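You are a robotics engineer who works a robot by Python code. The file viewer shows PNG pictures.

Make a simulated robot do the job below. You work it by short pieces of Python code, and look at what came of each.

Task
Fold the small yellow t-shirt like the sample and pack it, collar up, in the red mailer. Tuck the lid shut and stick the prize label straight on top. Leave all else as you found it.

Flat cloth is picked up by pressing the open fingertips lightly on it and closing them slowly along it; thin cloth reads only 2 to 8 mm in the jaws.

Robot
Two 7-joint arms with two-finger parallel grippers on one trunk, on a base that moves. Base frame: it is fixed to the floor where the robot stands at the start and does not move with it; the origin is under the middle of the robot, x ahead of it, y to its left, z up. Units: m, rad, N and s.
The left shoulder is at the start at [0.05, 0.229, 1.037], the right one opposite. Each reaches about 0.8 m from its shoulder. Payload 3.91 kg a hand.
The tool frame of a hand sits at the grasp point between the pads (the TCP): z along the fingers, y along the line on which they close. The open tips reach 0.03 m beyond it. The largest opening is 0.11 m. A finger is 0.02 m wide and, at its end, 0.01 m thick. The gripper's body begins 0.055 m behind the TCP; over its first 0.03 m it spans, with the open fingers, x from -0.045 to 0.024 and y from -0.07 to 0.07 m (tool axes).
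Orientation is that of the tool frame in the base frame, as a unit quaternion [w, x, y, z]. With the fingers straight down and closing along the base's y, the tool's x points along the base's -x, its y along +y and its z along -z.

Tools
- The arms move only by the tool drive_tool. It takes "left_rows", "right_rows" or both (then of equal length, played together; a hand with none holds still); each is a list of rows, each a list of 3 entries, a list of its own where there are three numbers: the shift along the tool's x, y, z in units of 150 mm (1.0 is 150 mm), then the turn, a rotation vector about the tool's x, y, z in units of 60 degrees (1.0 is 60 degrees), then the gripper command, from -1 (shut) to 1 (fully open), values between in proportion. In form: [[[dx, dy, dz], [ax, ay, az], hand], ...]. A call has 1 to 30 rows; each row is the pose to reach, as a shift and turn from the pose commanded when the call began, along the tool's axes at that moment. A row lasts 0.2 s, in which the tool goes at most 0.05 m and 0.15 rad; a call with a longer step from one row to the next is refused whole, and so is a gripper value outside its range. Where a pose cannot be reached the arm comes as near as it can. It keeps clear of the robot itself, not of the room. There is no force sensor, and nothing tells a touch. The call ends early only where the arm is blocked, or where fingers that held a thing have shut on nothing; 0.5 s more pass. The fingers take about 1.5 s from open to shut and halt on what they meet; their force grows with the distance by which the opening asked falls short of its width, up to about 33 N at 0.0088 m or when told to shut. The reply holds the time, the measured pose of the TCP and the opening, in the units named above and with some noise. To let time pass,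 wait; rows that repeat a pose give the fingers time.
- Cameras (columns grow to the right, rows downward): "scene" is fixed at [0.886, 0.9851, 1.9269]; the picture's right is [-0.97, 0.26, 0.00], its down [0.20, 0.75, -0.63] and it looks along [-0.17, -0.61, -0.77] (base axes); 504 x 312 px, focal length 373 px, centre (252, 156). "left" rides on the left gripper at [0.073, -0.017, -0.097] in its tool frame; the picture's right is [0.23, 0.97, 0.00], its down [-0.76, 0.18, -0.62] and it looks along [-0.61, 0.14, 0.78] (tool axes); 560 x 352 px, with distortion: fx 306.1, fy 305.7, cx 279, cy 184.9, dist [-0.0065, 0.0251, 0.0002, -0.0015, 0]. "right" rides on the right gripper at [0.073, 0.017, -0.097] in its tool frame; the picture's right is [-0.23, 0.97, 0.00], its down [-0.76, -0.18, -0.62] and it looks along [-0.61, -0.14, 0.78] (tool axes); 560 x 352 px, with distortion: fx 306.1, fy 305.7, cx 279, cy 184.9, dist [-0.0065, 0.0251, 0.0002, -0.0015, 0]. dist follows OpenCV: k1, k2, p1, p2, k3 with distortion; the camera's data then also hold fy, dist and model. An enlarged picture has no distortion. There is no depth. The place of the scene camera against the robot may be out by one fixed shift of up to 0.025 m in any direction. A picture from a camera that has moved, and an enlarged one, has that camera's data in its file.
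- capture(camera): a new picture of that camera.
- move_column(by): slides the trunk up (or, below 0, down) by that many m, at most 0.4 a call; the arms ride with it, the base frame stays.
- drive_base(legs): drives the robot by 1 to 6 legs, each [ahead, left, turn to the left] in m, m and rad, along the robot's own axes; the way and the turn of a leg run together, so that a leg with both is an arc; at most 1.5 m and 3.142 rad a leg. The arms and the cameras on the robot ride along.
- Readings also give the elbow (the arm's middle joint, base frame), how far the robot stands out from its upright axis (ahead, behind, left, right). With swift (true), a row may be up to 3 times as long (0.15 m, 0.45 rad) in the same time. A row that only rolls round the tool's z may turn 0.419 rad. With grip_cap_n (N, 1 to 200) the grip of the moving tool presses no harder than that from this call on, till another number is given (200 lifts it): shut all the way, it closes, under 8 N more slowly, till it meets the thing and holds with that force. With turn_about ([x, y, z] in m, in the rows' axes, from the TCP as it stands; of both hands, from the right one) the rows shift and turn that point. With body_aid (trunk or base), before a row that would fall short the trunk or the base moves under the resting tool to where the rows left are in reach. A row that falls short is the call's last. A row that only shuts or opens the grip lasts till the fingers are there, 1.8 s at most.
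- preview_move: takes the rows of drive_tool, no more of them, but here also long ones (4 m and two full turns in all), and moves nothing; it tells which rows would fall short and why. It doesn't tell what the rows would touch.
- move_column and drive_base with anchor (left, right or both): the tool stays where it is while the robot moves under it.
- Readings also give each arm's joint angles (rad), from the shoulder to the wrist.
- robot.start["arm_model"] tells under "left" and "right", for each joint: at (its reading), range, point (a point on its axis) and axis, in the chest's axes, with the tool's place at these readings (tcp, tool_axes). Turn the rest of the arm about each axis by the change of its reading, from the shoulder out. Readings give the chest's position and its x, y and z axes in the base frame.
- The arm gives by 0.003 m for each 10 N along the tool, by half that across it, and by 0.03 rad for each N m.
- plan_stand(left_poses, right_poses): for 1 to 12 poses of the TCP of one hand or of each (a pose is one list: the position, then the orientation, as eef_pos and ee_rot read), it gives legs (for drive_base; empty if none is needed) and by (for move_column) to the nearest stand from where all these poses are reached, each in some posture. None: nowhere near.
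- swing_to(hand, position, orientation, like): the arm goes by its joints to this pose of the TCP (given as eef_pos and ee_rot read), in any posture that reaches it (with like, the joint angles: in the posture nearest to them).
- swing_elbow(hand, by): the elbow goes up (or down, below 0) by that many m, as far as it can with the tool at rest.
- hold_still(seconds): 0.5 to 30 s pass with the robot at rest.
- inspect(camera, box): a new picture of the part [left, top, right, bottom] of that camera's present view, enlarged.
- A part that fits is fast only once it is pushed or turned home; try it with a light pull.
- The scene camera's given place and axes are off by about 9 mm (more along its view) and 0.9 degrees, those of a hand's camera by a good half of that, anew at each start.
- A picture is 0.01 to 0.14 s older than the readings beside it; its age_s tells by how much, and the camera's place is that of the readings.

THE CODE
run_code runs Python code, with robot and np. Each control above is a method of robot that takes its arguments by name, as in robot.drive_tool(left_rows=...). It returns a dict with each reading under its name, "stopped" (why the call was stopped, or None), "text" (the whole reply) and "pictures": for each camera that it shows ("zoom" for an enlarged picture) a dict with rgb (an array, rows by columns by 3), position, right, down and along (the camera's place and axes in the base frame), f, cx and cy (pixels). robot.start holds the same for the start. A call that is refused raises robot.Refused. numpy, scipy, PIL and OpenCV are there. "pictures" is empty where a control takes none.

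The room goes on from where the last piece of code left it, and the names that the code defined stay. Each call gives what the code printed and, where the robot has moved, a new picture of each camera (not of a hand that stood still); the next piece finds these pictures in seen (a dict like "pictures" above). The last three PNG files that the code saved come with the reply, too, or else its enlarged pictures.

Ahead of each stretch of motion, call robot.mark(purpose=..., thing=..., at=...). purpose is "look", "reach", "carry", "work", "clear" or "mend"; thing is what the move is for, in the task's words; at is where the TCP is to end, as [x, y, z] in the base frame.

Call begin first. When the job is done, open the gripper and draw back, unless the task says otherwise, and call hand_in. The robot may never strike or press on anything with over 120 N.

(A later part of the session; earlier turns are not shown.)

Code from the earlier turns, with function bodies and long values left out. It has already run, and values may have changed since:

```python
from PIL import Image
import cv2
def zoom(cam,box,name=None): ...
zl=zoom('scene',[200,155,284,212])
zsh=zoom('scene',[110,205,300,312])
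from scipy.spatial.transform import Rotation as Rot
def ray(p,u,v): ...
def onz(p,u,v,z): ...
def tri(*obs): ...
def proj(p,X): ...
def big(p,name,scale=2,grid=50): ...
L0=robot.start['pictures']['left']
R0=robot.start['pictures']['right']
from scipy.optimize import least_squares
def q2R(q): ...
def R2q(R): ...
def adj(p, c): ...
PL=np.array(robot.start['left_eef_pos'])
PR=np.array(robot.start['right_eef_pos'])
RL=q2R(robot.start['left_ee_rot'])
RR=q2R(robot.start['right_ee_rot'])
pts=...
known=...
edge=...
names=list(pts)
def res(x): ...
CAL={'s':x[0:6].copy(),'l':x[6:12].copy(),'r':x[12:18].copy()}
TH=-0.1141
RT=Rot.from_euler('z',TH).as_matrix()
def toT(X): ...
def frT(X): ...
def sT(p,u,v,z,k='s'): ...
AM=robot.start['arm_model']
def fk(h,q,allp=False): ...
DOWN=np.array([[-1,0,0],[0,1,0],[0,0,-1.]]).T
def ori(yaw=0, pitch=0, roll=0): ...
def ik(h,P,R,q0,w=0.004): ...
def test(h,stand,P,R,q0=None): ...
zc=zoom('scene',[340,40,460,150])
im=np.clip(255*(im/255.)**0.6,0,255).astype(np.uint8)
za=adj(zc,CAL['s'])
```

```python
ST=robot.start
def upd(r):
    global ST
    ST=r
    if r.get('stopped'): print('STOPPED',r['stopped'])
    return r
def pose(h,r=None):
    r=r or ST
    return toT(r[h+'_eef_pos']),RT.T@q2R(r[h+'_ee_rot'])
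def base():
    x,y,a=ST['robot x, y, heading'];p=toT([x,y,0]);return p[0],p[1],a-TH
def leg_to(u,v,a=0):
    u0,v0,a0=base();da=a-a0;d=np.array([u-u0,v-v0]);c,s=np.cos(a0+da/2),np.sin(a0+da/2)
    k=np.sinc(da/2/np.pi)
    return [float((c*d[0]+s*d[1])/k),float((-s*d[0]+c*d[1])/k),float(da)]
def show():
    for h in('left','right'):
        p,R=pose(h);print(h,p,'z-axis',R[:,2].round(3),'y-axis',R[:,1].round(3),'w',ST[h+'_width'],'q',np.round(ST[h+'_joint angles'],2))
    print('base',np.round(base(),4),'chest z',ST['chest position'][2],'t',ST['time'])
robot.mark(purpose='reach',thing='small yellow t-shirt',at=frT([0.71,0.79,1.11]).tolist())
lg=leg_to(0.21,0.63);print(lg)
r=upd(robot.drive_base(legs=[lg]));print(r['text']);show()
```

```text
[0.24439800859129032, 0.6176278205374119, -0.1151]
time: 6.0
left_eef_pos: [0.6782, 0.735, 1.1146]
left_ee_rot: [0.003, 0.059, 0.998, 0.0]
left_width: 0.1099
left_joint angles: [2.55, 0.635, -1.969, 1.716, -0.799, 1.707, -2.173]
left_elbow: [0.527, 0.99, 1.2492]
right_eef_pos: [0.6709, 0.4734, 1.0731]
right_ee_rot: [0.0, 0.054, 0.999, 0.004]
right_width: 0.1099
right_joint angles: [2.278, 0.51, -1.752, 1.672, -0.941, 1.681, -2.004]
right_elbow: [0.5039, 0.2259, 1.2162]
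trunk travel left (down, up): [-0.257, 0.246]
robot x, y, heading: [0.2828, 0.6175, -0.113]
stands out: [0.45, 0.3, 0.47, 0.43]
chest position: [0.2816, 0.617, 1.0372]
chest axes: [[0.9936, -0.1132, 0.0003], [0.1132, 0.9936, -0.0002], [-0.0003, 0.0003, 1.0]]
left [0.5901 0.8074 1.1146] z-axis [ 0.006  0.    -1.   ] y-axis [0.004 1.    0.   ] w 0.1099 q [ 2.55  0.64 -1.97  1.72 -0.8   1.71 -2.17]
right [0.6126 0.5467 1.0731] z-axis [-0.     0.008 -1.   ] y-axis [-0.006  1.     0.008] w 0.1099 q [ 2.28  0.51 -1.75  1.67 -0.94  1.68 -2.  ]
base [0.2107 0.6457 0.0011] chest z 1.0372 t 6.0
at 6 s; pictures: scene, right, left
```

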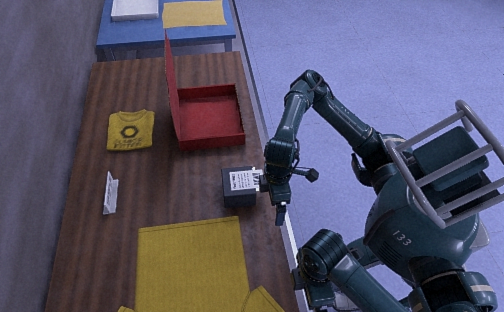

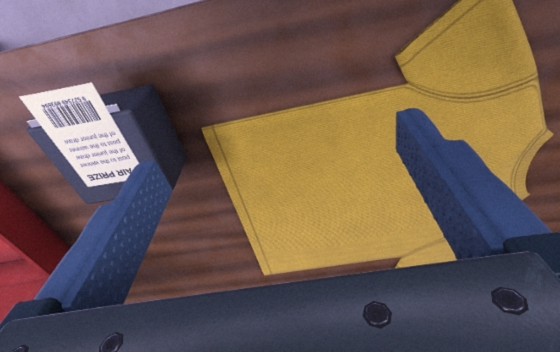

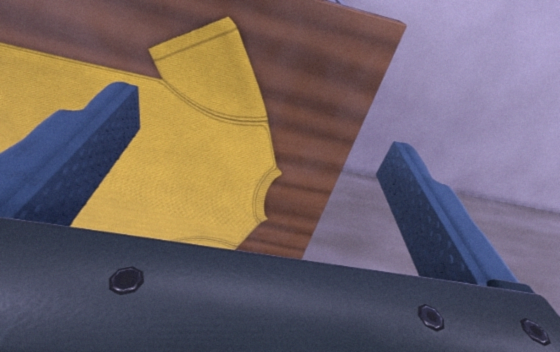

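```python
L1=seen['left'];R1=seen['right'];S1=seen['scene'];ST1=ST
zL=zoom('left',[130,5,330,130]);zL2=zoom('left',[150,130,350,255]);zR=zoom('right',[10,70,230,208])
big(zL,'a.png');big(zL2,'b.png');big(zR,'c.png')
```

```text
at 6 s; pictures: a.png, b.png, c.png
```

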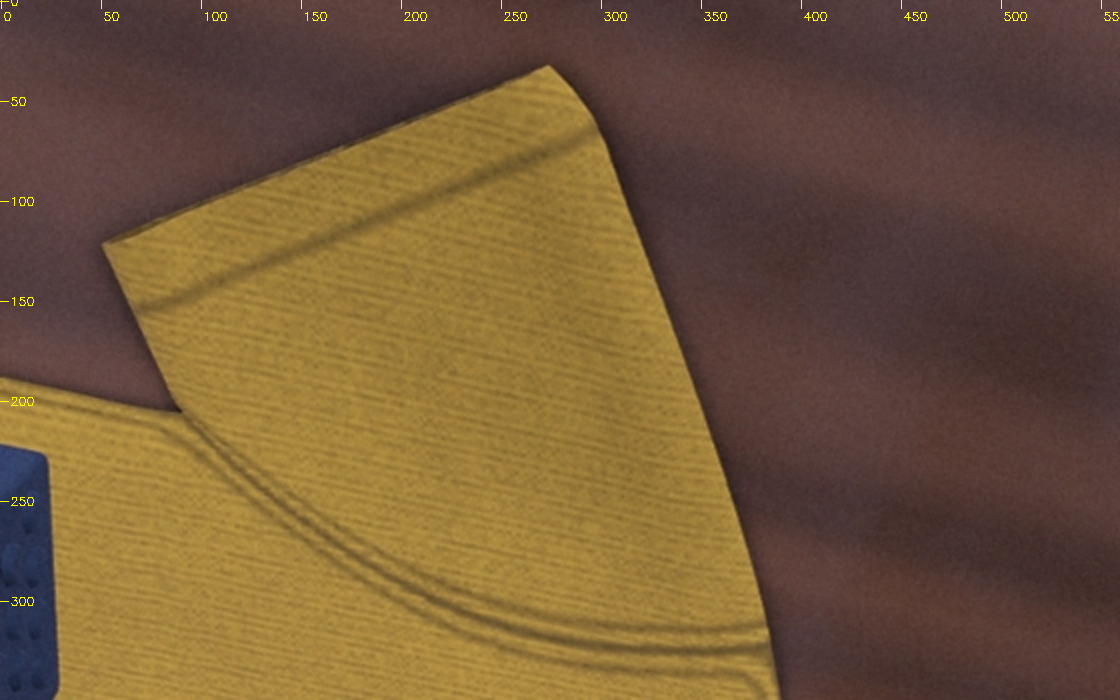

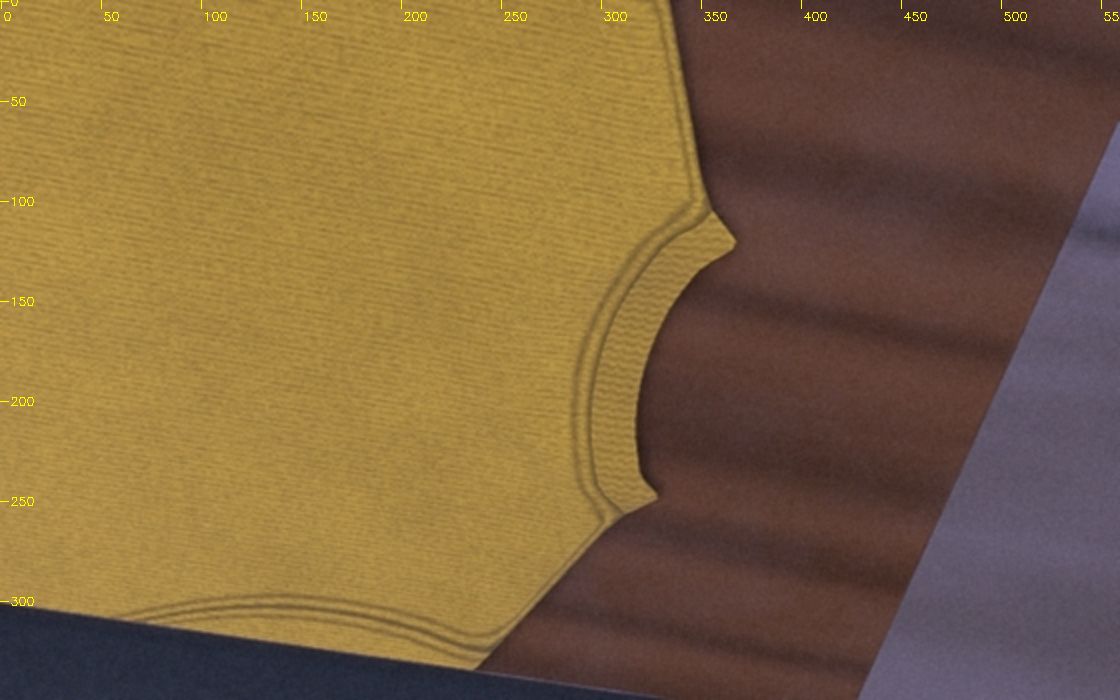

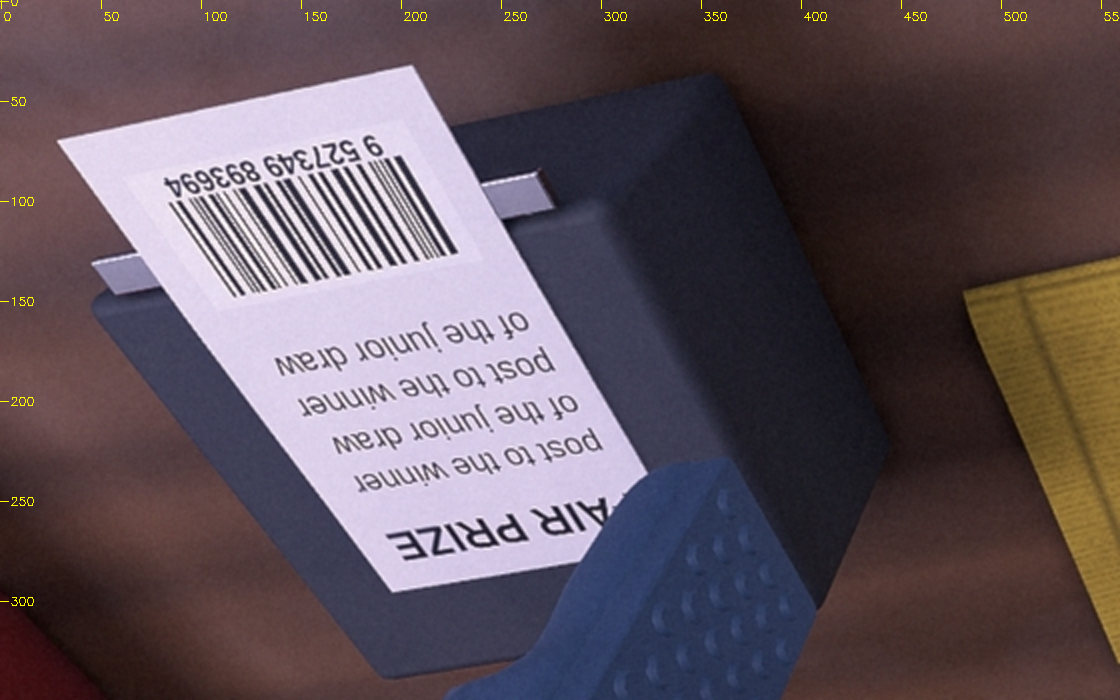

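```python
zR2=zoom('right',[370,0,560,119]);zR3=zoom('right',[240,180,460,318])
big(zR2,'a.png');big(zR3,'b.png');big(R1,'c.png')
```

```text
at 6 s; pictures: a.png, b.png, c.png
```

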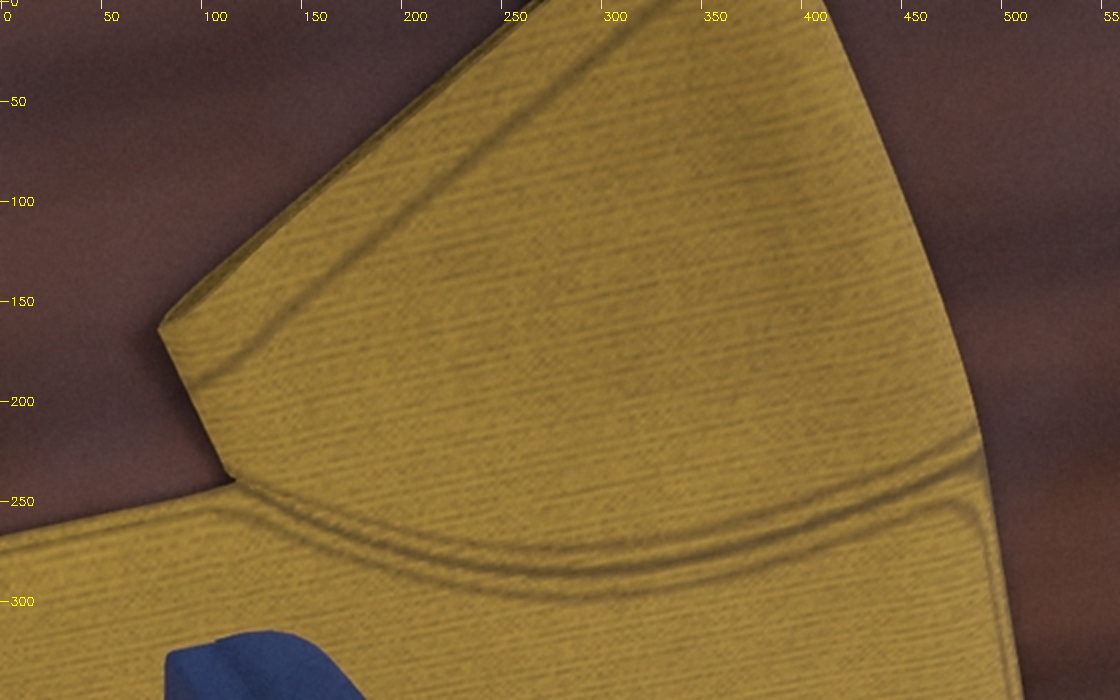

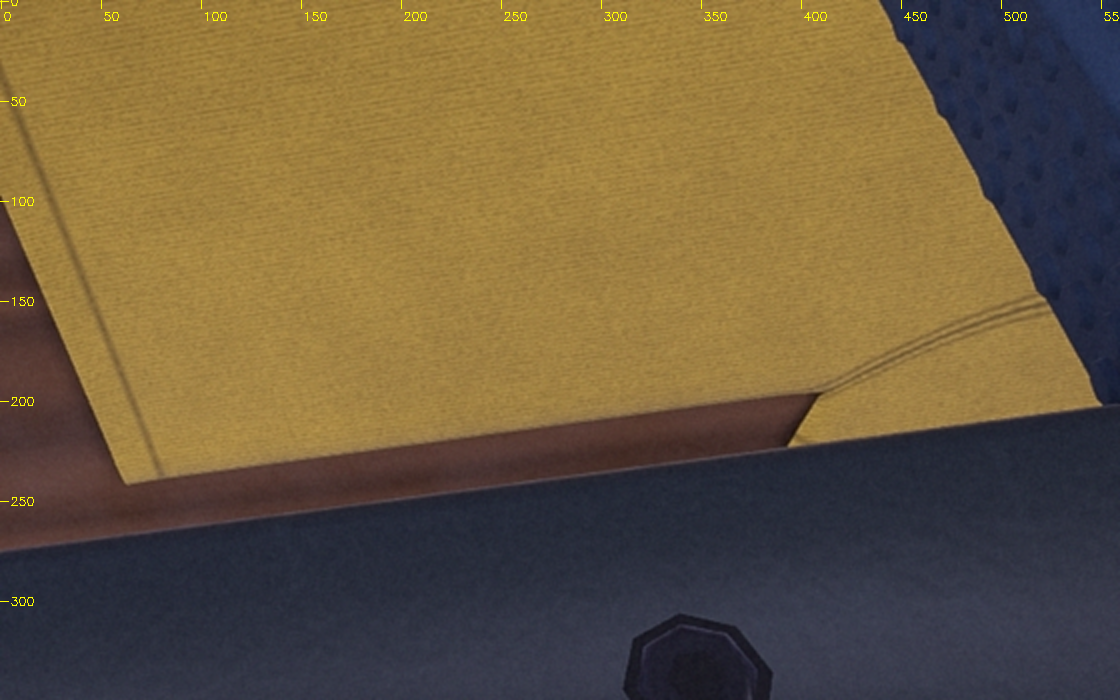

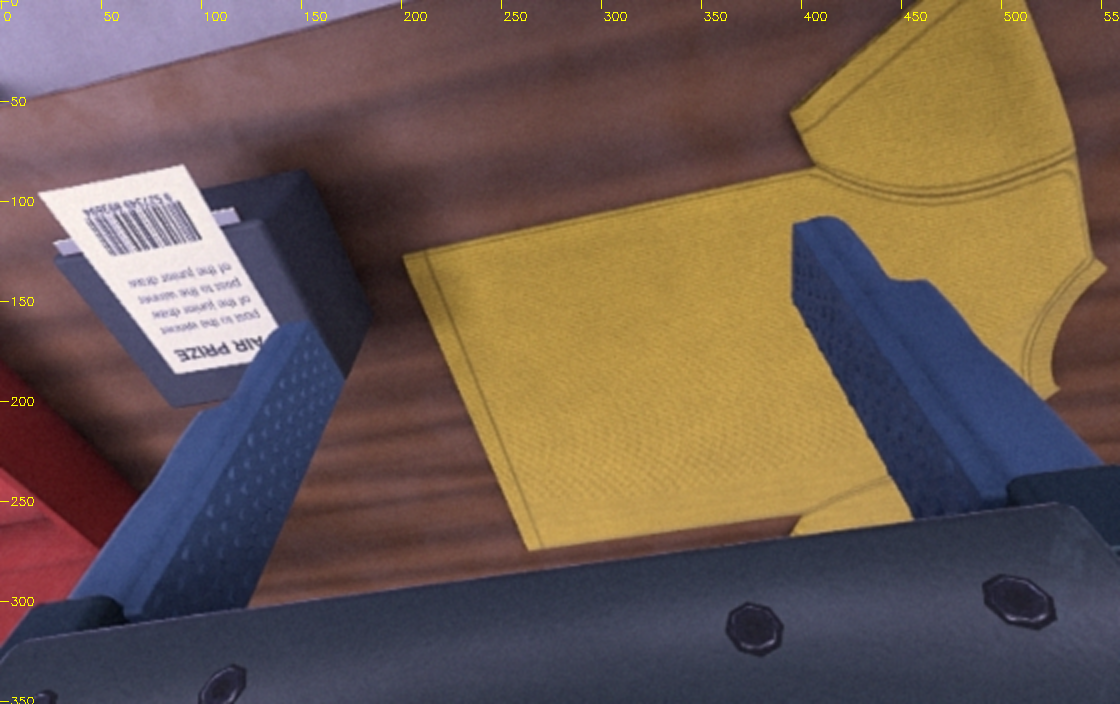

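```python
pts['l1']+=[('r',zR,28,69.5)];pts['l2']+=[('r',zR,205.5,32)]
pts['l4']=[('s',zl,184,95),('r',zR,195.5,295.5)]
pts['hem']+=[('r',zR,481,145)]
pts['hemF']=[('s',zsh,76,91),('r',zR3,62,241.5)]
pts['pitN']=[('s',zsh,371,261),('r',zR2,116,240),('l',zL,90,205)]
pts['pitF']=[('s',zsh,67,304),('r',zR3,409,195.5)]
pts['cufN']=[('s',zsh,401,241),('r',zR2,78.5,164),('l',zL,50.5,121)]
pts['colN']=[('l',zL2,367.5,120),('r',R1,552,133.5)]
pts['colF']=[('l',zL2,328,248),('r',R1,529,195)]
edge+=[('r',R1,0,52),('r',R1,200,1)]
ONT=('fb+','hem','hemF','pitN','pitF','cufN','colN','colF')
tips=[('l',L0,PL,RL,[1,-1],137.5,86.5),('l',L0,PL,RL,[-1,-1],139.5,129),('l',L0,PL,RL,[1,1],394,141.5),('l',L0,PL,RL,[-1,1],376,174),
      ('r',R0,PR,RR,[1,-1],153,161),('r',R0,PR,RR,[-1,-1],172,190),('r',R0,PR,RR,[1,1],396,112),('r',R0,PR,RR,[-1,1],396,148)]
for k,p,P,R,sg,u,v in tips: print(k,proj(p,P+R@[0.01*sg[0],0.055*sg[1],0.03]),u,v)
def bundle():
    global CAL,names
    names=list(pts)
    def res(x):
        C={'s':x[0:6],'l':x[6:12],'r':x[12:18]};zt,th,d,tz,tx=x[18:23];r=[]
        r+=list(C['s'][:3]/[.006,.006,.010])+list(C['s'][3:]/0.009)
        for k in 'lr': r+=list(C[k][:3]/.004)+list(C[k][3:]/0.006)
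        r+=[(tz-0.03)/0.001,(tx-0.01)/0.001]
        for i,n in enumerate(names):
            X=x[23+3*i:26+3*i]
            for k,p,u,v in pts[n]: r+=list((proj(adj(p,C[k]),X)-[u,v])/(0.6*p['f']/330))
            if n in ONT: r.append((X[2]-zt-(0.004 if n!='fb+' else 0))/0.0015)
        for k,p,u,v,X in known: r+=list((proj(adj(p,C[k]),X)-[u,v])/4)
        for k,p,P,R,sg,u,v in tips: r+=list((proj(adj(p,C[k]),P+R@[tx*sg[0],0.055*sg[1],tz])-[u,v])/5)
        for k,p,u,v in edge:
            X=onz(adj(p,C[k]),u,v,zt); r.append((X[0]*np.cos(th)+X[1]*np.sin(th)-d)/0.004)
        return np.array(r)
    x0=np.r_[CAL['s'],CAL['l'],CAL['r'],0.809,-0.114,0.565,0.03,0.01,np.concatenate([tri(*[o[1:] for o in pts[n]])[0] for n in names])]
    s=least_squares(res,x0);x=s.x
    print(s.cost,len(s.fun),x[:6],x[6:12],x[12:18],x[18:23],sep='\n')
    print(np.sqrt(np.diag(np.linalg.inv(s.jac.T@s.jac)))[18:21])
    for i,n in enumerate(names):print(n,toT(x[23+3*i:26+3*i]))
    print(np.round(s.fun,1))
    CAL={'s':x[0:6].copy(),'l':x[6:12].copy(),'r':x[12:18].copy()}
    return x
x=bundle()
```

```text
l [160.1844  98.8228] 137.5 86.5
l [160.6246 137.9459] 139.5 129
l [392.5004 147.9482] 394 141.5
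l [375.389  179.5365] 376 174
r [161.8182 147.3627] 153 161
r [179.5258 179.3789] 172 190
r [396.4605  97.6177] 396 112
r [396.2561 137.2717] 396 148
33.526491737600644
127
[ 0.0025  0.002   0.0146  0.0067  0.0119 -0.0054]
[ 0.0031  0.0014  0.0132 -0.0023  0.012  -0.0012]
[ 0.0014 -0.0038 -0.0017  0.0017 -0.0073 -0.0057]
[ 0.8065 -0.1121  0.5631  0.0293  0.0097]
[0.0021 0.0032 0.002 ]
ft+ [0.6254 0.1    0.8682]
fb+ [0.627  0.1021 0.8088]
ft- [ 0.629  -0.2059  0.8652]
l1 [0.597  0.2898 0.8776]
l2 [0.5992 0.366  0.8771]
hem [0.6957 0.4255 0.812 ]
l4 [0.7091 0.2907 0.8824]
hemF [1.0273 0.423  0.8099]
pitN [0.6958 0.6845 0.8092]
pitF [1.0276 0.6827 0.8102]
cufN [0.6615 0.6687 0.8108]
colN [0.8084 0.8694 0.8096]
colF [0.9154 0.869  0.8102]
[ 0.4  0.3  1.5  0.7  1.3 -0.6  0.8  0.4  3.3 -0.4  2.  -0.2  0.4 -0.9
 -0.4  0.3 -1.2 -1.  -0.7 -0.3  1.   0.  -0.3  0.3  0.3  0.  -0.3 -0.7
 -1.5 -0.5  1.6  0.4  1.6 -0.4 -0.8  0.1 -0.2 -0.8  0.3  0.6 -0.6 -0.3
  0.4 -1.3  0.5  0.8 -0.7 -0.4  0.4  0.9  0.5 -1.7  0.4  0.7 -0.7  1.1
 -0.1  0.5 -0.1  0.   0.5 -0.   0.1  0.4 -0.4  0.5 -0.5  0.4  0.1 -0.3
  0.1 -0.8  0.2 -0.   0.   0.2 -0.2 -0.6  0.1 -0.1 -0.2  0.   0.   0.2
 -0.5 -0.4  0.4  0.4 -0.6 -0.2  0.3  0.1 -0.2 -0.1  0.1 -0.4 -0.4 -0.2
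 -0.1  0.8 -0.4  0.5 -0.7 -0.2 -0.6 -0.  -0.3  0.1 -0.4  0.4  2.  -0.9
  1.6 -0.6 -0.2 -0.5 -0.2 -0.2 -1.1  0.5 -1.3 -0.7 -0.   0.9  0.8  0.4
  0.5]
at 6 s; pictures: none, as the robot has not moved
```

```python
tl1=zoom('left',[80,70,190,139]);tl2=zoom('left',[340,125,450,194]);tr1=zoom('right',[100,140,210,209]);tr2=zoom('right',[350,95,460,164])
def br(a,g=0.6): return np.clip(255*(a/255.)**g,0,255).astype(np.uint8)
im=np.vstack([np.hstack([tl1['rgb'],tl2['rgb']]),np.hstack([tr1['rgb'],tr2['rgb']])])
Image.fromarray(br(im,0.7)).save('a.png');print(tl1['rgb'].shape)
```

```text
(350, 560, 3)
at 6 s; pictures: a.png
```

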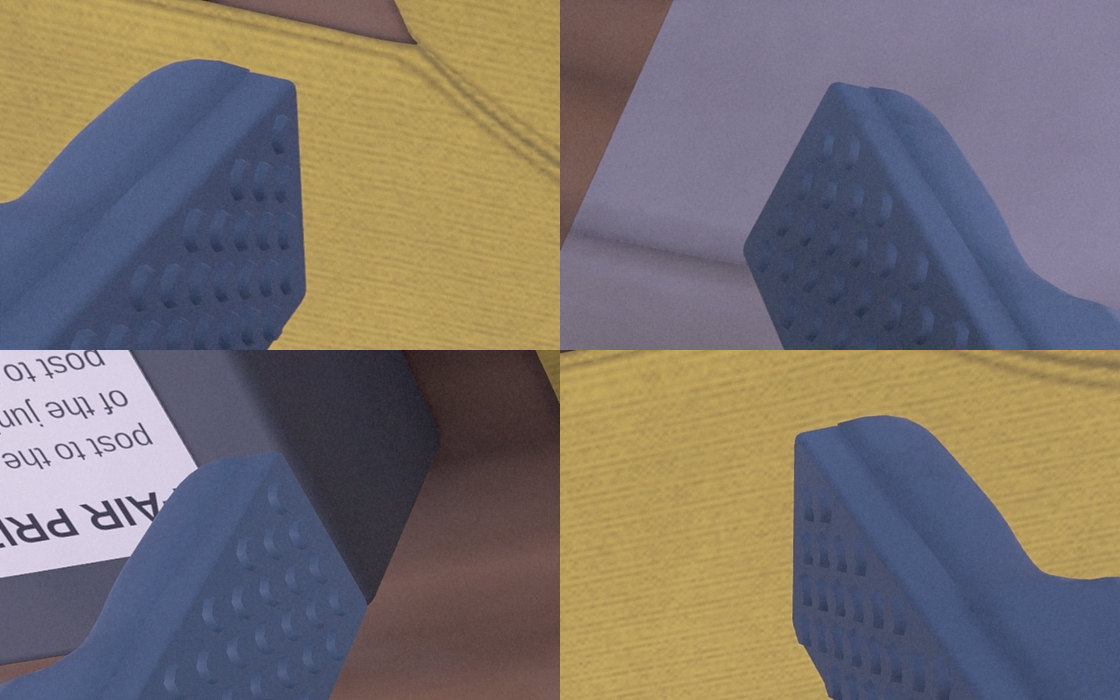

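```python
def TP(r,h): return np.array(r[h+'_eef_pos']),q2R(r[h+'_ee_rot'])
# camera place in the tool frame as told
CT={}
for k,h,p in (('l','left',L1),('r','right',R1)):
    P,R=TP(ST1,h);print(R.T@(p['position']-P),R.T@p['right'],R.T@p['down'],R.T@p['along'])
def nominal(k,p):
    s=-1 if k=='l' else 1
    M=np.array([p['right'],p['down'],p['along']]).T
    return M
tips=[('l',tl1,'left',[1,-1],295,81),('l',tl1,'left',[-1,-1],306,300),('l',tl2,'left',[1,1],273,81),('l',tl2,'left',[-1,1],182,250),
      ('r',tr1,'right',[1,-1],279,102),('r',tr1,'right',[-1,-1],368,252),('r',tr2,'right',[1,1],235,85),('r',tr2,'right',[-1,1],232,276)]
def bundle():
    global CAL,names,TOFF
    names=list(pts)
    def cam(x,k,p):
        C={'s':x[0:6],'l':x[6:12],'r':x[12:18]};q=adj(p,C[k])
        if k!='s': q['position']=q['position']+(x[23:26] if k=='l' else x[26:29])
        return q
    def res(x):
        C={'s':x[0:6],'l':x[6:12],'r':x[12:18]};zt,th,d,tz,tx=x[18:23];r=[]
        r+=list(C['s'][:3]/[.006,.006,.012])+list(C['s'][3:]/0.009)
        for k in 'lr': r+=list(C[k][:3]/[.003,.003,.007])+list(C[k][3:]/0.007)
        r+=[(tz-0.03)/0.001,(tx-0.01)/0.001]+list(x[23:29]/0.0025)
        for i,n in enumerate(names):
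            X=x[29+3*i:32+3*i]
            for k,p,u,v in pts[n]: r+=list((proj(cam(x,k,p),X)-[u,v])/(0.6*p['f']/330))
            if n in ONT: r.append((X[2]-zt-(0.004 if n!='fb+' else 0))/0.0015)
        for j,(k,p,u,v,X) in enumerate(known): r+=list((proj(cam(x,k,p),X+(x[23:26] if j<2 else x[26:29]))-[u,v])/3)
        for k,p,h,sg,u,v in tips:
            P,R=TP(ST1,h);r+=list((proj(adj(p,C[k]),P+R@[tx*sg[0],0.055*sg[1],tz])-[u,v])/6)
        for k,p,u,v in edge:
            X=onz(cam(x,k,p),u,v,zt); r.append((X[0]*np.cos(th)+X[1]*np.sin(th)-d)/0.004)
        return np.array(r)
    x0=np.r_[CAL['s'],CAL['l'],CAL['r'],0.809,-0.114,0.565,0.03,0.01,np.zeros(6),np.concatenate([tri(*[o[1:] for o in pts[n]])[0] for n in names])]
    s=least_squares(res,x0);x=s.x
    print(s.cost,len(s.fun),x[:6],x[6:12],x[12:18],x[18:23],x[23:29],sep='\n')
    print(np.sqrt(np.diag(np.linalg.inv(s.jac.T@s.jac)))[18:21])
    for i,n in enumerate(names):print(n,toT(x[29+3*i:32+3*i]))
    print(np.round(s.fun,1))
    CAL={'s':x[0:6].copy(),'l':x[6:12].copy(),'r':x[12:18].copy()};TOFF={'l':x[23:26].copy(),'r':x[26:29].copy()}
    return x
x=bundle()
```

```text
[ 0.0745 -0.0165 -0.0979] [0.2252 0.9744 0.0021] [-0.7608  0.1772 -0.6244] [-0.6087  0.139   0.7811]
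[ 0.0731  0.0176 -0.0962] [-0.2277  0.9737  0.0009] [-0.7606 -0.1774 -0.6244] [-0.6078 -0.1429  0.7811]
27.54276930961145
133
[ 0.0017  0.0036  0.0152  0.0073  0.0118 -0.005 ]
[ 0.0027  0.0018  0.0122 -0.0021  0.0082 -0.0007]
[ 0.0029 -0.0051  0.0031  0.0041 -0.0056 -0.0052]
[ 0.8046 -0.1129  0.564   0.0294  0.0096]
[ 0.0013  0.0022 -0.0028 -0.001  -0.0024  0.0037]
[0.0025 0.0032 0.0026]
ft+ [0.6266 0.0999 0.8665]
fb+ [0.628  0.102  0.8072]
ft- [ 0.6295 -0.2062  0.8637]
l1 [0.5978 0.2897 0.8767]
l2 [0.6001 0.3656 0.8762]
hem [0.6968 0.4249 0.8104]
l4 [0.71   0.2904 0.881 ]
hemF [1.0282 0.4226 0.8079]
pitN [0.697  0.6845 0.807 ]
pitF [1.0288 0.6825 0.8083]
cufN [0.6626 0.6687 0.8085]
colN [0.8095 0.8696 0.808 ]
colF [0.9164 0.869  0.8087]
[ 0.3  0.6  1.3  0.8  1.3 -0.6  0.9  0.6  1.7 -0.3  1.2 -0.1  1.  -1.7
  0.4  0.6 -0.8 -0.7 -0.6 -0.4  0.5  0.9 -1.1 -0.4 -0.9  1.5  0.9  0.2
 -0.3  0.4  0.3 -0.1 -0.3 -0.5 -1.5 -0.4  1.7  0.2  1.7 -0.4 -0.7  0.1
 -0.2 -0.8  0.2  0.4 -0.4 -0.2  0.2 -1.3  0.3  0.7 -0.5 -0.3  0.3  0.8
  0.4 -1.6  0.2  0.7 -0.6  1.2 -0.1  0.5 -0.1  0.   0.6  0.1  0.   0.5
 -0.5  0.4 -0.4  0.6  0.  -0.6  0.2 -1.1  0.2  0.   0.   0.2 -0.2 -0.6
  0.2  0.1 -0.4 -0.3  0.2 -0.1 -0.3 -0.3  0.3  0.3 -0.4 -0.   0.3 -0.1
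 -0.3  0.   0.1  0.2 -0.5  0.5  0.1 -0.1 -0.2 -0.6 -0.2  0.1 -0.2 -0.7
  0.2  0.4  0.1  0.4  0.5 -0.4  0.6  0.5 -0.4 -0.4 -0.  -0.  -1.1  0.6
 -1.1 -0.7 -0.   0.9  0.7  0.4  0.4]
at 6 s; pictures: none, as the robot has not moved
```

```python
ZT=0.805
def cal(p,k):
    q=adj(p,CAL[k])
    if k!='s': q['position']=q['position']+TOFF[k]
    return q
def sT(p,u,v,z,k='s'): return toT(onz(cal(p,k),u,v,z))
def projN(p,X):
    d=X-p['position'];z=d@p['along'];x=d@p['right']/z;y=d@p['down']/z
    if p.get('dist') is not None:
        k1,k2,p1,p2,k3=p['dist'];r2=x*x+y*y;k=1+k1*r2+k2*r2*r2
        x,y=x*k+2*p1*x*y+p2*(r2+2*x*x),y*k+p1*(r2+2*y*y)+2*p2*x*y
    u=p['cx']+p['f']*x;v=p['cy']+p.get('fy',p['f'])*y
    u[z<=0]=-1e4
    return u,v
def top(p,k,ur,vr,z,ppm=1600,grid=0.05):
    # top view: u up, v to the left
    us=np.arange(ur[1],ur[0],-1/ppm);vs=np.arange(vr[1],vr[0],-1/ppm)
    V,U=np.meshgrid(vs,us);X=np.stack([U,V,np.full_like(U,z)],-1)@RT.T
    a,b=projN(cal(p,k),X)
    im=cv2.remap(p['rgb'],a.astype(np.float32),b.astype(np.float32),cv2.INTER_CUBIC)
    ov=im.copy()
    for u in np.arange(np.ceil(ur[0]/grid)*grid,ur[1],grid):
        y=int((ur[1]-u)*ppm);cv2.line(ov,(0,y),(im.shape[1],y),(0,255,255),1)
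    for v in np.arange(np.ceil(vr[0]/grid)*grid,vr[1],grid):
        xx=int((vr[1]-v)*ppm);cv2.line(ov,(xx,0),(xx,im.shape[0]),(0,255,255),1)
    im=cv2.addWeighted(im,0.75,ov,0.25,0)
    for u in np.arange(np.ceil(ur[0]/grid)*grid,ur[1],grid): cv2.putText(im,f'{u:.2f}',(2,int((ur[1]-u)*ppm)-2),0,0.4,(255,255,255),1)
    for v in np.arange(np.ceil(vr[0]/grid)*grid,vr[1],grid): cv2.putText(im,f'{v:.2f}',(int((vr[1]-v)*ppm)+2,12),0,0.4,(255,255,255),1)
    return im
def save(name,*ims):
    H=max(i.shape[0] for i in ims)
    Image.fromarray(np.hstack([np.pad(i,((0,H-i.shape[0]),(0,4),(0,0))) for i in ims])).save(name)
save('a.png',top(L1,'l',(0.55,1.1),(0.6,1.0),ZT+.004,1400),top(R1,'r',(0.55,1.1),(0.36,0.92),ZT+.004,1400))
zs2=zoom('scene',[88,98,172,152])
save('b.png',top(zs2,'s',(0.94,1.22),(-0.19,0.12),ZT+.018,2400))
print(sT(zL,274,32,ZT+.004,'l'),sT(zL,384,322,ZT+.004,'l'),sT(zL2,353,103,ZT+.004,'l'))
```

```text
[0.6062 0.7589 0.809 ] [0.7233 0.829  0.809 ] [0.7992 0.859  0.809 ]
at 6 s; pictures: a.png, b.png
```

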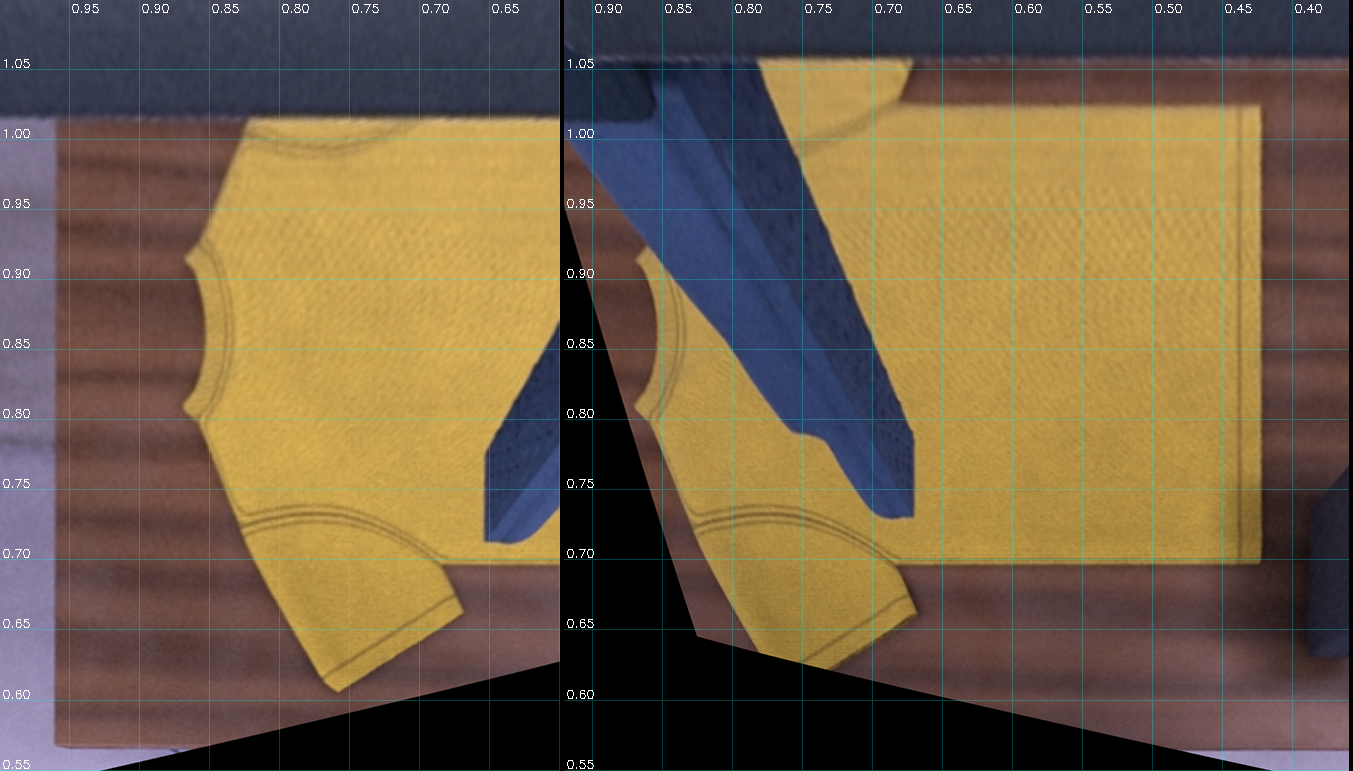

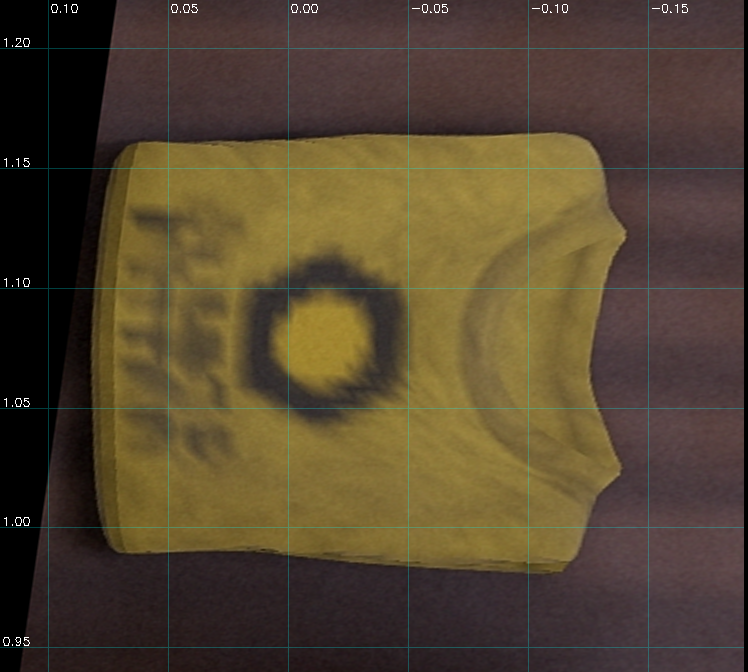

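```python
from scipy.spatial.transform import Slerp
CMD={};GR={'left':1.0,'right':1.0}
def sync(hs=('left','right')):
    for h in hs: CMD[h]=pose(h)
sync()
def g(w): return float(np.clip(w/0.055-1,-1,1))
def tip2tcp(tip,R): return np.array(tip,float)-R[:,2]*0.03
def wpose(P,R): return list(map(float,frT(P)))+list(map(float,R2q(RT@R)))
def rows_of(h,seq):
    P0,R0=CMD[h];out=[]
    for P,R,gr in seq:
        out.append([(R0.T@(np.array(P)-P0)/0.15).tolist(),(Rot.from_matrix(R0.T@R).as_rotvec()/(np.pi/3)).tolist(),float(gr)])
    return out
def steps(h,seq):
    P,R=CMD[h];m=[0,0]
    for p,r,_ in seq:
        m=[max(m[0],np.linalg.norm(p-P)),max(m[1],Rot.from_matrix(R.T@r).magnitude())];P,R=p,r
    return np.round(m,3)
def play(left=None,right=None,preview=False,**kw):
    seqs={h:s for h,s in(('left',left),('right',right)) if s is not None}
    n=len(next(iter(seqs.values())))
    if preview:
        for h,s in seqs.items(): print(h,len(s),'max step',steps(h,s))
        idx=np.unique(np.round(np.linspace(0,n-1,min(n,30))).astype(int))
        r=robot.preview_move(**{h+'_rows':rows_of(h,[s[i] for i in idx]) for h,s in seqs.items()});print(r['text']);return r
    for i in range(0,n,30):
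        r=robot.drive_tool(**{h+'_rows':rows_of(h,s[i:i+30]) for h,s in seqs.items()},**kw);upd(r)
        for h,s in seqs.items():
            P,R,gr=s[i:i+30][-1];CMD[h]=(np.array(P,float),R);GR[h]=gr
        if r.get('stopped'): print(r['text']);break
    for h in seqs:
        p,R=pose(h);print(h,'at',p,'lag',((p-CMD[h][0])*1000).round(1),'rot err',(Rot.from_matrix(R@CMD[h][1].T).as_rotvec()).round(3),'w',ST[h+'_width'])
    print('t',ST['time'],'chest z',ST['chest position'][2])
    return r
def ease(n,k=0.6):
    t=np.arange(1,n+1)/n;return (1-k)*t+k*(0.5-0.5*np.cos(np.pi*t))
def bez(ps,t):
    ps=[np.array(p,float) for p in ps]
    while len(ps)>1: ps=[a*(1-t)+b*t for a,b in zip(ps,ps[1:])]
    return ps[0]
def curve(h,ctrl,R1,gr,n,start=None,rot_end=1.0,g_span=(0,1),k=0.6,rot_start=0.0):
    P0,R0,g0=start if start is not None else (*CMD[h],GR[h])
    sl=Slerp([0,1],Rot.from_matrix([R0,R1]));out=[]
    tt=np.linspace(0,1,200);pp=np.array([bez([P0]+list(ctrl),t) for t in tt]);s=np.r_[0,np.cumsum(np.linalg.norm(np.diff(pp,axis=0),axis=1))]
    for i,e in enumerate(ease(n,k)):
        t=np.interp(e*s[-1],s,tt) if s[-1]>1e-6 else e
        f=(i+1)/n;gg=np.clip((f-g_span[0])/(g_span[1]-g_span[0]),0,1)
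        out.append((bez([P0]+list(ctrl),t),sl(np.clip((e-rot_start)/(rot_end-rot_start),0,1)).as_matrix(),g0+(gr-g0)*gg))
    return out
z=ZT+0.003
LP=[(tip2tcp([0.638,0.75,z],ori(0,0)),ori(0,0)),(tip2tcp([0.89,0.75,z+.02],ori(0,-25)),ori(0,-25)),(tip2tcp([1.088,0.75,z],ori(0,28)),ori(0,28)),(tip2tcp([0.83,0.75,z+.02],ori(0,45)),ori(0,45))]
RP=[(tip2tcp([0.707,0.46,z],ori(0,15)),ori(0,15)),(tip2tcp([0.835,0.46,z+.02],ori(0,-35)),ori(0,-35)),(tip2tcp([1.018,0.46,z],ori(0,5)),ori(0,5)),(tip2tcp([0.89,0.46,z+.02],ori(0,45)),ori(0,45))]
for ur in (0.33,0.36,0.38):
    print(ur)
    for h,PP in(('left',LP),('right',RP)):
        for P,R in PP: print(h,*test(h,np.array([ur,0.62,1.037]),P,R))
r=robot.plan_stand(left_poses=[wpose(*a) for a in LP],right_poses=[wpose(*a) for a in RP]);print(r)
```

```text
0.33
left [ 2.12  0.63 -2.17  2.33 -1.41  1.09 -1.61] 0.0002 [0.61 1.02 1.16]
left [ 1.63 -0.04 -2.1   0.3  -0.91  1.89 -2.83] 0.0016 [0.69 0.82 1.05]
left [ 1.58 -0.07 -2.2   0.23 -1.1   0.97 -2.83] 0.0027 [0.69 0.81 1.03]
left [ 1.85  0.65 -2.08  2.19 -2.42  1.23 -1.34] 0.0002 [0.63 1.02 1.1 ]
right [ 1.92  0.82 -2.01  2.32 -1.79  1.26 -1.61] 0.0002 [0.59 0.18 1.11]
right [ 1.64  0.21 -1.92  0.71 -0.99  1.95 -2.64] 0.0003 [0.69 0.34 1.05]
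right [ 1.59 -0.04 -1.98  0.16 -1.18  1.42 -2.95] 0.0097 [0.69 0.42 1.03]
right [ 1.76  0.73 -1.98  1.99 -2.39  1.11 -1.58] 0.0002 [0.62 0.2  1.08]
0.36
left [ 2.12  0.63 -2.15  2.43 -1.45  1.1  -1.5 ] 0.0002 [0.64 1.02 1.16]
left [ 1.74  0.15 -2.1   0.76 -0.87  1.75 -2.63] 0.0003 [0.72 0.88 1.08]
left [ 1.73  0.12 -2.23  0.73 -1.26  0.87 -2.53] 0.0002 [0.72 0.87 1.07]
left [ 1.86  0.67 -2.08  2.29 -2.44  1.3  -1.28] 0.0003 [0.66 1.03 1.1 ]
right [ 1.91  0.84 -2.    2.43 -1.82  1.29 -1.53] 0.0002 [0.62 0.17 1.1 ]
right [ 1.68  0.33 -1.93  0.99 -0.95  1.87 -2.52] 0.0002 [0.71 0.31 1.06]
right [ 1.68  0.17 -1.98  0.63 -1.22  1.35 -2.72] 0.0004 [0.72 0.36 1.06]
right [ 1.77  0.77 -1.98  2.11 -2.42  1.18 -1.52] 0.0002 [0.64 0.19 1.08]
0.38
left [ 2.12  0.62 -2.14  2.47 -1.45  1.09 -1.45] 0.0064 [0.66 1.01 1.16]
left [ 1.79  0.22 -2.11  0.94 -0.86  1.68 -2.56] 0.0002 [0.73 0.9  1.09]
left [ 1.79  0.18 -2.24  0.92 -1.34  0.84 -2.4 ] 0.0001 [0.73 0.89 1.09]
left [ 1.86  0.67 -2.08  2.36 -2.45  1.35 -1.24] 0.0003 [0.68 1.03 1.1 ]
right [ 1.91  0.84 -1.99  2.47 -1.82  1.31 -1.48] 0.0059 [0.64 0.17 1.1 ]
right [ 1.71  0.39 -1.93  1.13 -0.93  1.82 -2.45] 0.0001 [0.72 0.29 1.07]
right [ 1.72  0.26 -1.99  0.84 -1.25  1.31 -2.61] 0.0002 [0.73 0.33 1.07]
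right [ 1.77  0.79 -1.99  2.18 -2.44  1.22 -1.49] 0.0002 [0.66 0.18 1.07]
{'stopped': None, 'text': 'legs: None\nby: None', 'legs': None, 'by': None, 'pictures': {}}
at 6 s; pictures: scene
```

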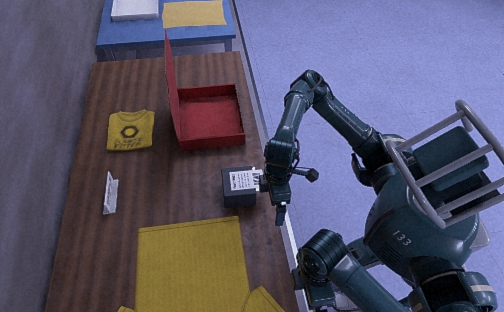

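```python
def prev_at(stand,left=None,right=None,dz=0):
    u0,v0,_=base();d=np.array([stand[0]-u0,stand[1]-v0,dz])
    kw={h+'_rows':rows_of(h,[(P-d,R,0) for P,R in s]) for h,s in(('left',left),('right',right)) if s is not None}
    t=robot.preview_move(**kw)['text'];print(stand,dz,t);return t
for ur in (0.28,0.32,0.36):
    prev_at((ur,0.62),LP[:2],RP[:2])
for ur in (0.36,0.39):
    prev_at((ur,0.62),LP[2:],RP[2:])
```

```text
(0.28, 0.62) 0 left hand would fall short: row 2 (row 2: the arm is stretched; short by 0.04 m and 0.07 rad; no clear posture reaches the last pose from here; it does with the base 0.1 m ahead and 0.0 to the left; it does with the tool turned by [-0.052, -0.524, 0.0] rad about the base axes; with body_aid the robot looks for a place from which the rows are in reach)
right hand would fall short: row 2 (row 2: joint 6 at its end (1 is at the shoulder); short by 0.014 m and 0.087 rad; no clear posture reaches the last pose from here; it does with the base 0.1 m ahead and 0.0 to the left; it does with the tool turned by [0.262, -0.401, -0.209] rad about the base axes; with body_aid the robot looks for a place from which the rows are in reach)
(0.32, 0.62) 0 left hand would fall short: row 2 (row 2: the arm is stretched; short by 0.009 m and 0.017 rad; no clear posture reaches the last pose from here; it does with the base 0.1 m ahead and 0.0 to the left; it does with the tool turned by [0.297, -0.401, -0.157] rad about the base axes; with body_aid the robot looks for a place from which the rows are in reach)
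(0.36, 0.62) 0 every row is in reach
(0.36, 0.62) 0 every row is in reach
(0.39, 0.62) 0 every row is in reach
at 6 s; pictures: scene
```

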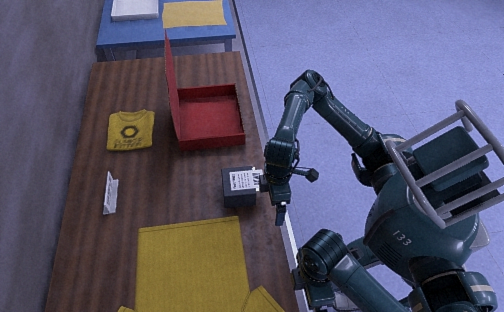

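```python
robot.mark(purpose='reach',thing='near sleeve and hem corner of the yellow t-shirt',at=frT([0.638,0.75,0.84]).tolist())
r=upd(robot.drive_base(legs=[leg_to(0.362,0.62)]));show();sync()
L2=robot.capture(camera='left')['pictures']['left'];R2=robot.capture(camera='right')['pictures']['right'];ST2=ST
save('a.png',top(L2,'l',(0.7,1.2),(0.6,1.0),ZT+.004,1400),top(R2,'r',(0.7,1.2),(0.36,0.92),ZT+.004,1400))
RLa=ori(0,0);RRa=ori(0,12)
pl=tip2tcp([0.638,0.75,ZT+0.03],RLa);pr=tip2tcp([0.710,0.459,ZT+0.03],RRa)
sl=curve('left',[pl+[0,0,0.12],pl],RLa,g(0.042),11);sr=curve('right',[pr+[0,0.01,0.12],pr],RRa,g(0.044),11)
play(sl,sr,preview=True)
```

```text
left [0.7415 0.7806 1.1143] z-axis [ 0.006  0.    -1.   ] y-axis [0.006 1.    0.   ] w 0.1099 q [ 2.55  0.64 -1.97  1.72 -0.8   1.71 -2.17]
right [0.7637 0.5203 1.0726] z-axis [-0.     0.008 -1.   ] y-axis [-0.004  1.     0.008] w 0.1099 q [ 2.28  0.51 -1.75  1.67 -0.94  1.68 -2.  ]
base [ 0.3606  0.6215 -0.0019] chest z 1.0372 t 7.7
left 11 max step [0.034 0.001]
right 11 max step [0.028 0.026]
every row is in reach
at 8 s; pictures: scene, right, left, a.png
```

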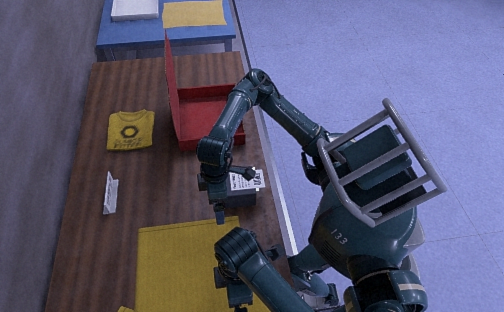

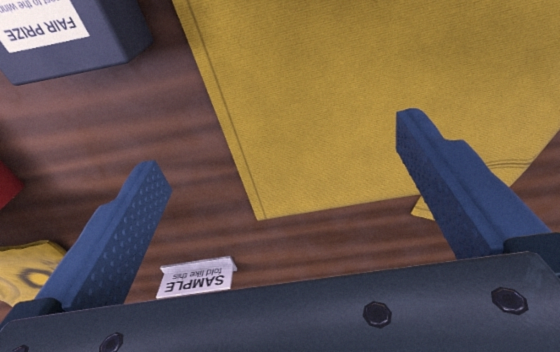

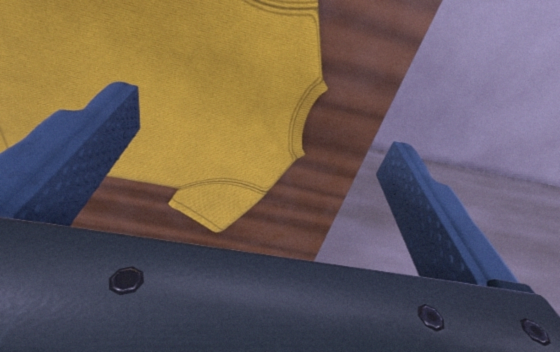

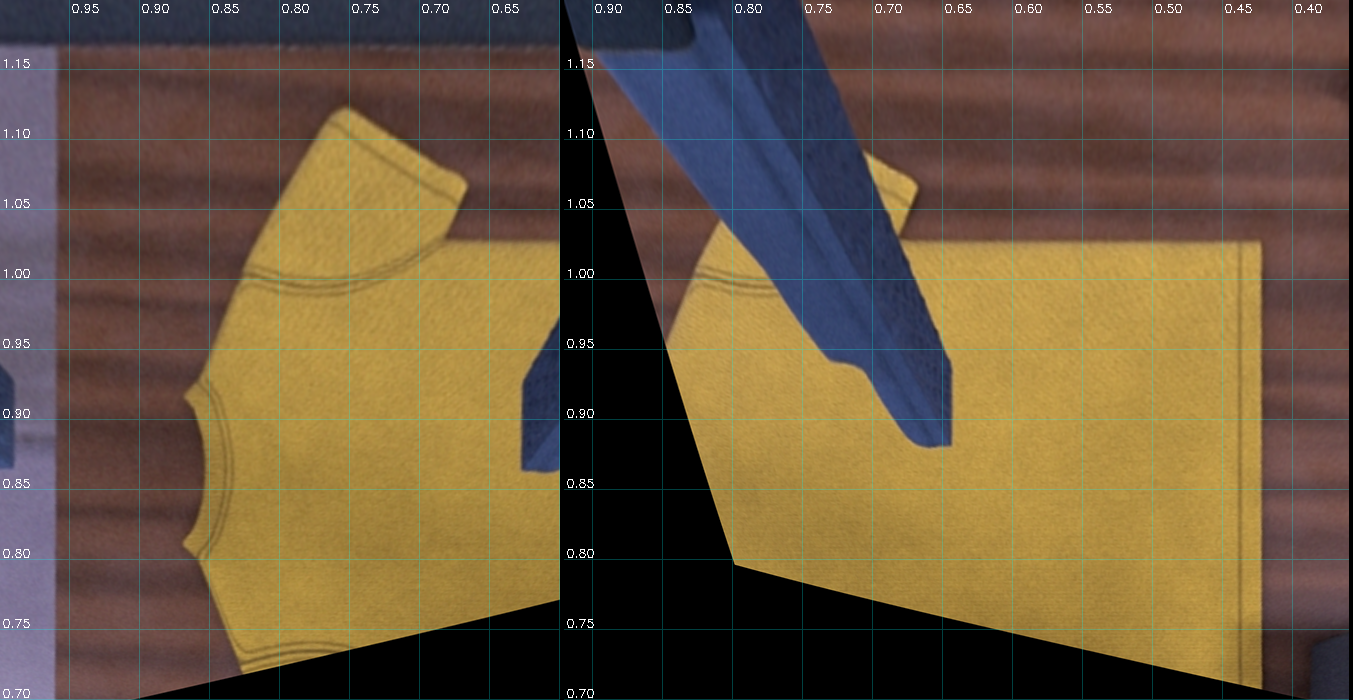

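```python
r=play(sl,sr);show()
```

```text
left at [0.6384 0.7498 0.8652] lag [ 0.4 -0.2  0.2] rot err [ 0.002 -0.006 -0.002] w 0.0423
right at [0.7038 0.4588 0.8653] lag [ 0.1 -0.2  1. ] rot err [-0.002 -0.001  0.003] w 0.0435
t 10.5 chest z 1.0371
left [0.6384 0.7498 0.8652] z-axis [ 0.006  0.002 -1.   ] y-axis [0.002 1.    0.002] w 0.0423 q [ 2.31  0.59 -2.22  2.44 -1.28  1.02 -1.58]
right [0.7038 0.4588 0.8653] z-axis [ 0.209 -0.002 -0.978] y-axis [-0.003  1.    -0.002] w 0.0435 q [ 2.07  0.82 -2.04  2.38 -1.62  1.26 -1.62]
base [ 0.36    0.6216 -0.0049] chest z 1.0371 t 10.5
at 10 s; pictures: scene, right, left
```

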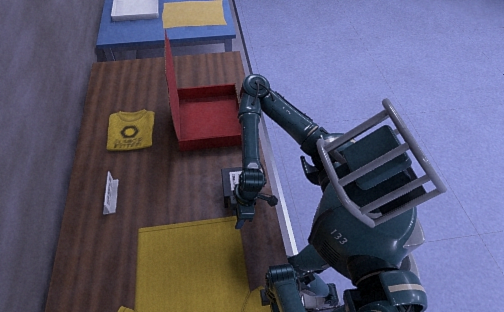

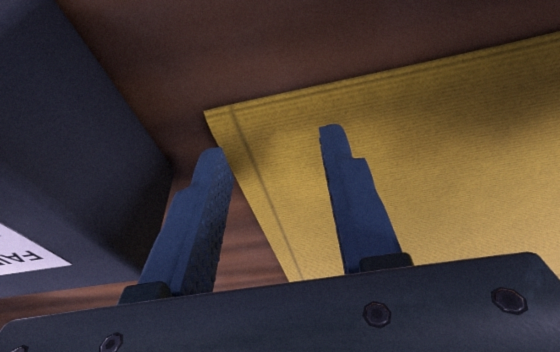

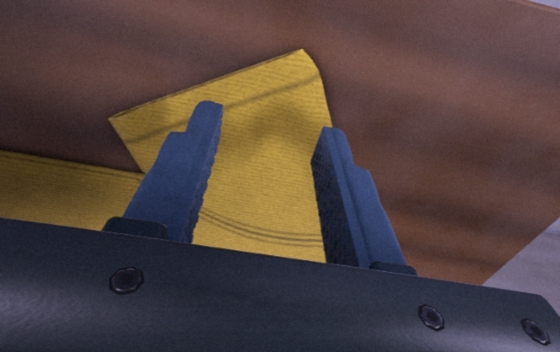

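```python
L3=seen['left'];R3=seen['right']
def told(p,k): return adj(p,CAL[k])
print('hem',[ (toT(a),b) for a,b in [tri((told(R3,'r'),203.5,110.5),(told(zR,'r'),481,145))]])
print('cuff',[ (toT(a),b) for a,b in [tri((told(L3,'l'),108,118.5),(told(zL,'l'),50.5,121))]])
print('tip',[ (toT(a),b) for a,b in [tri((told(L3,'l'),302,49),(told(zL,'l'),274,32))]])
print('pit',[ (toT(a),b) for a,b in [tri((told(L3,'l'),142,173),(told(zL,'l'),90,205))]])
for z in(0.803,0.807,0.811):
    print(z,toT(onz(told(R3,'r'),203.5,110.5,z)),toT(onz(told(L3,'l'),108,118.5,z)),toT(onz(told(L3,'l'),302,49,z)))
def overlay(p,k,h,z,w,scale=2):
    im=cv2.resize(p['rgb'],None,fx=scale,fy=scale,interpolation=cv2.INTER_CUBIC);P,R=pose(h);c=told(p,k)
    for s in(-1,1):
        q=[P+R@[a,s*b,0.03] for a,b in((.01,w/2),(.01,w/2+.01),(-.01,w/2+.01),(-.01,w/2))]
        for zz,col in((None,(255,255,255)),(z,(255,0,0))):
            pp=np.array([proj(c,frT([a[0],a[1],a[2] if zz is None else zz])) for a in q])*scale
            cv2.polylines(im,[pp.astype(np.int32)],True,col,1)
    return im
save('a.png',overlay(L3,'l','left',0.81,0.0423)[:560,150:900],overlay(R3,'r','right',0.805,0.0435)[:560,250:950])
```

```text
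hem [(array([0.6966, 0.4272, 0.8097]), [0.0006, 0.0006])]
cuff [(array([0.6635, 0.6669, 0.8073]), [0.0018, 0.0018])]
tip [(array([0.605 , 0.7568, 0.8155]), [0.0006, 0.0006])]
pit [(array([0.6967, 0.6831, 0.8077]), [0.0012, 0.0012])]
0.803 [0.701  0.4237 0.803 ] [0.6669 0.6666 0.803 ] [0.6087 0.7584 0.803 ]
0.807 [0.6984 0.4253 0.807 ] [0.6644 0.6685 0.807 ] [0.6077 0.7579 0.807 ]
0.811 [0.6958 0.427  0.811 ] [0.6618 0.6704 0.811 ] [0.6068 0.7573 0.811 ]
at 10 s; pictures: a.png
```

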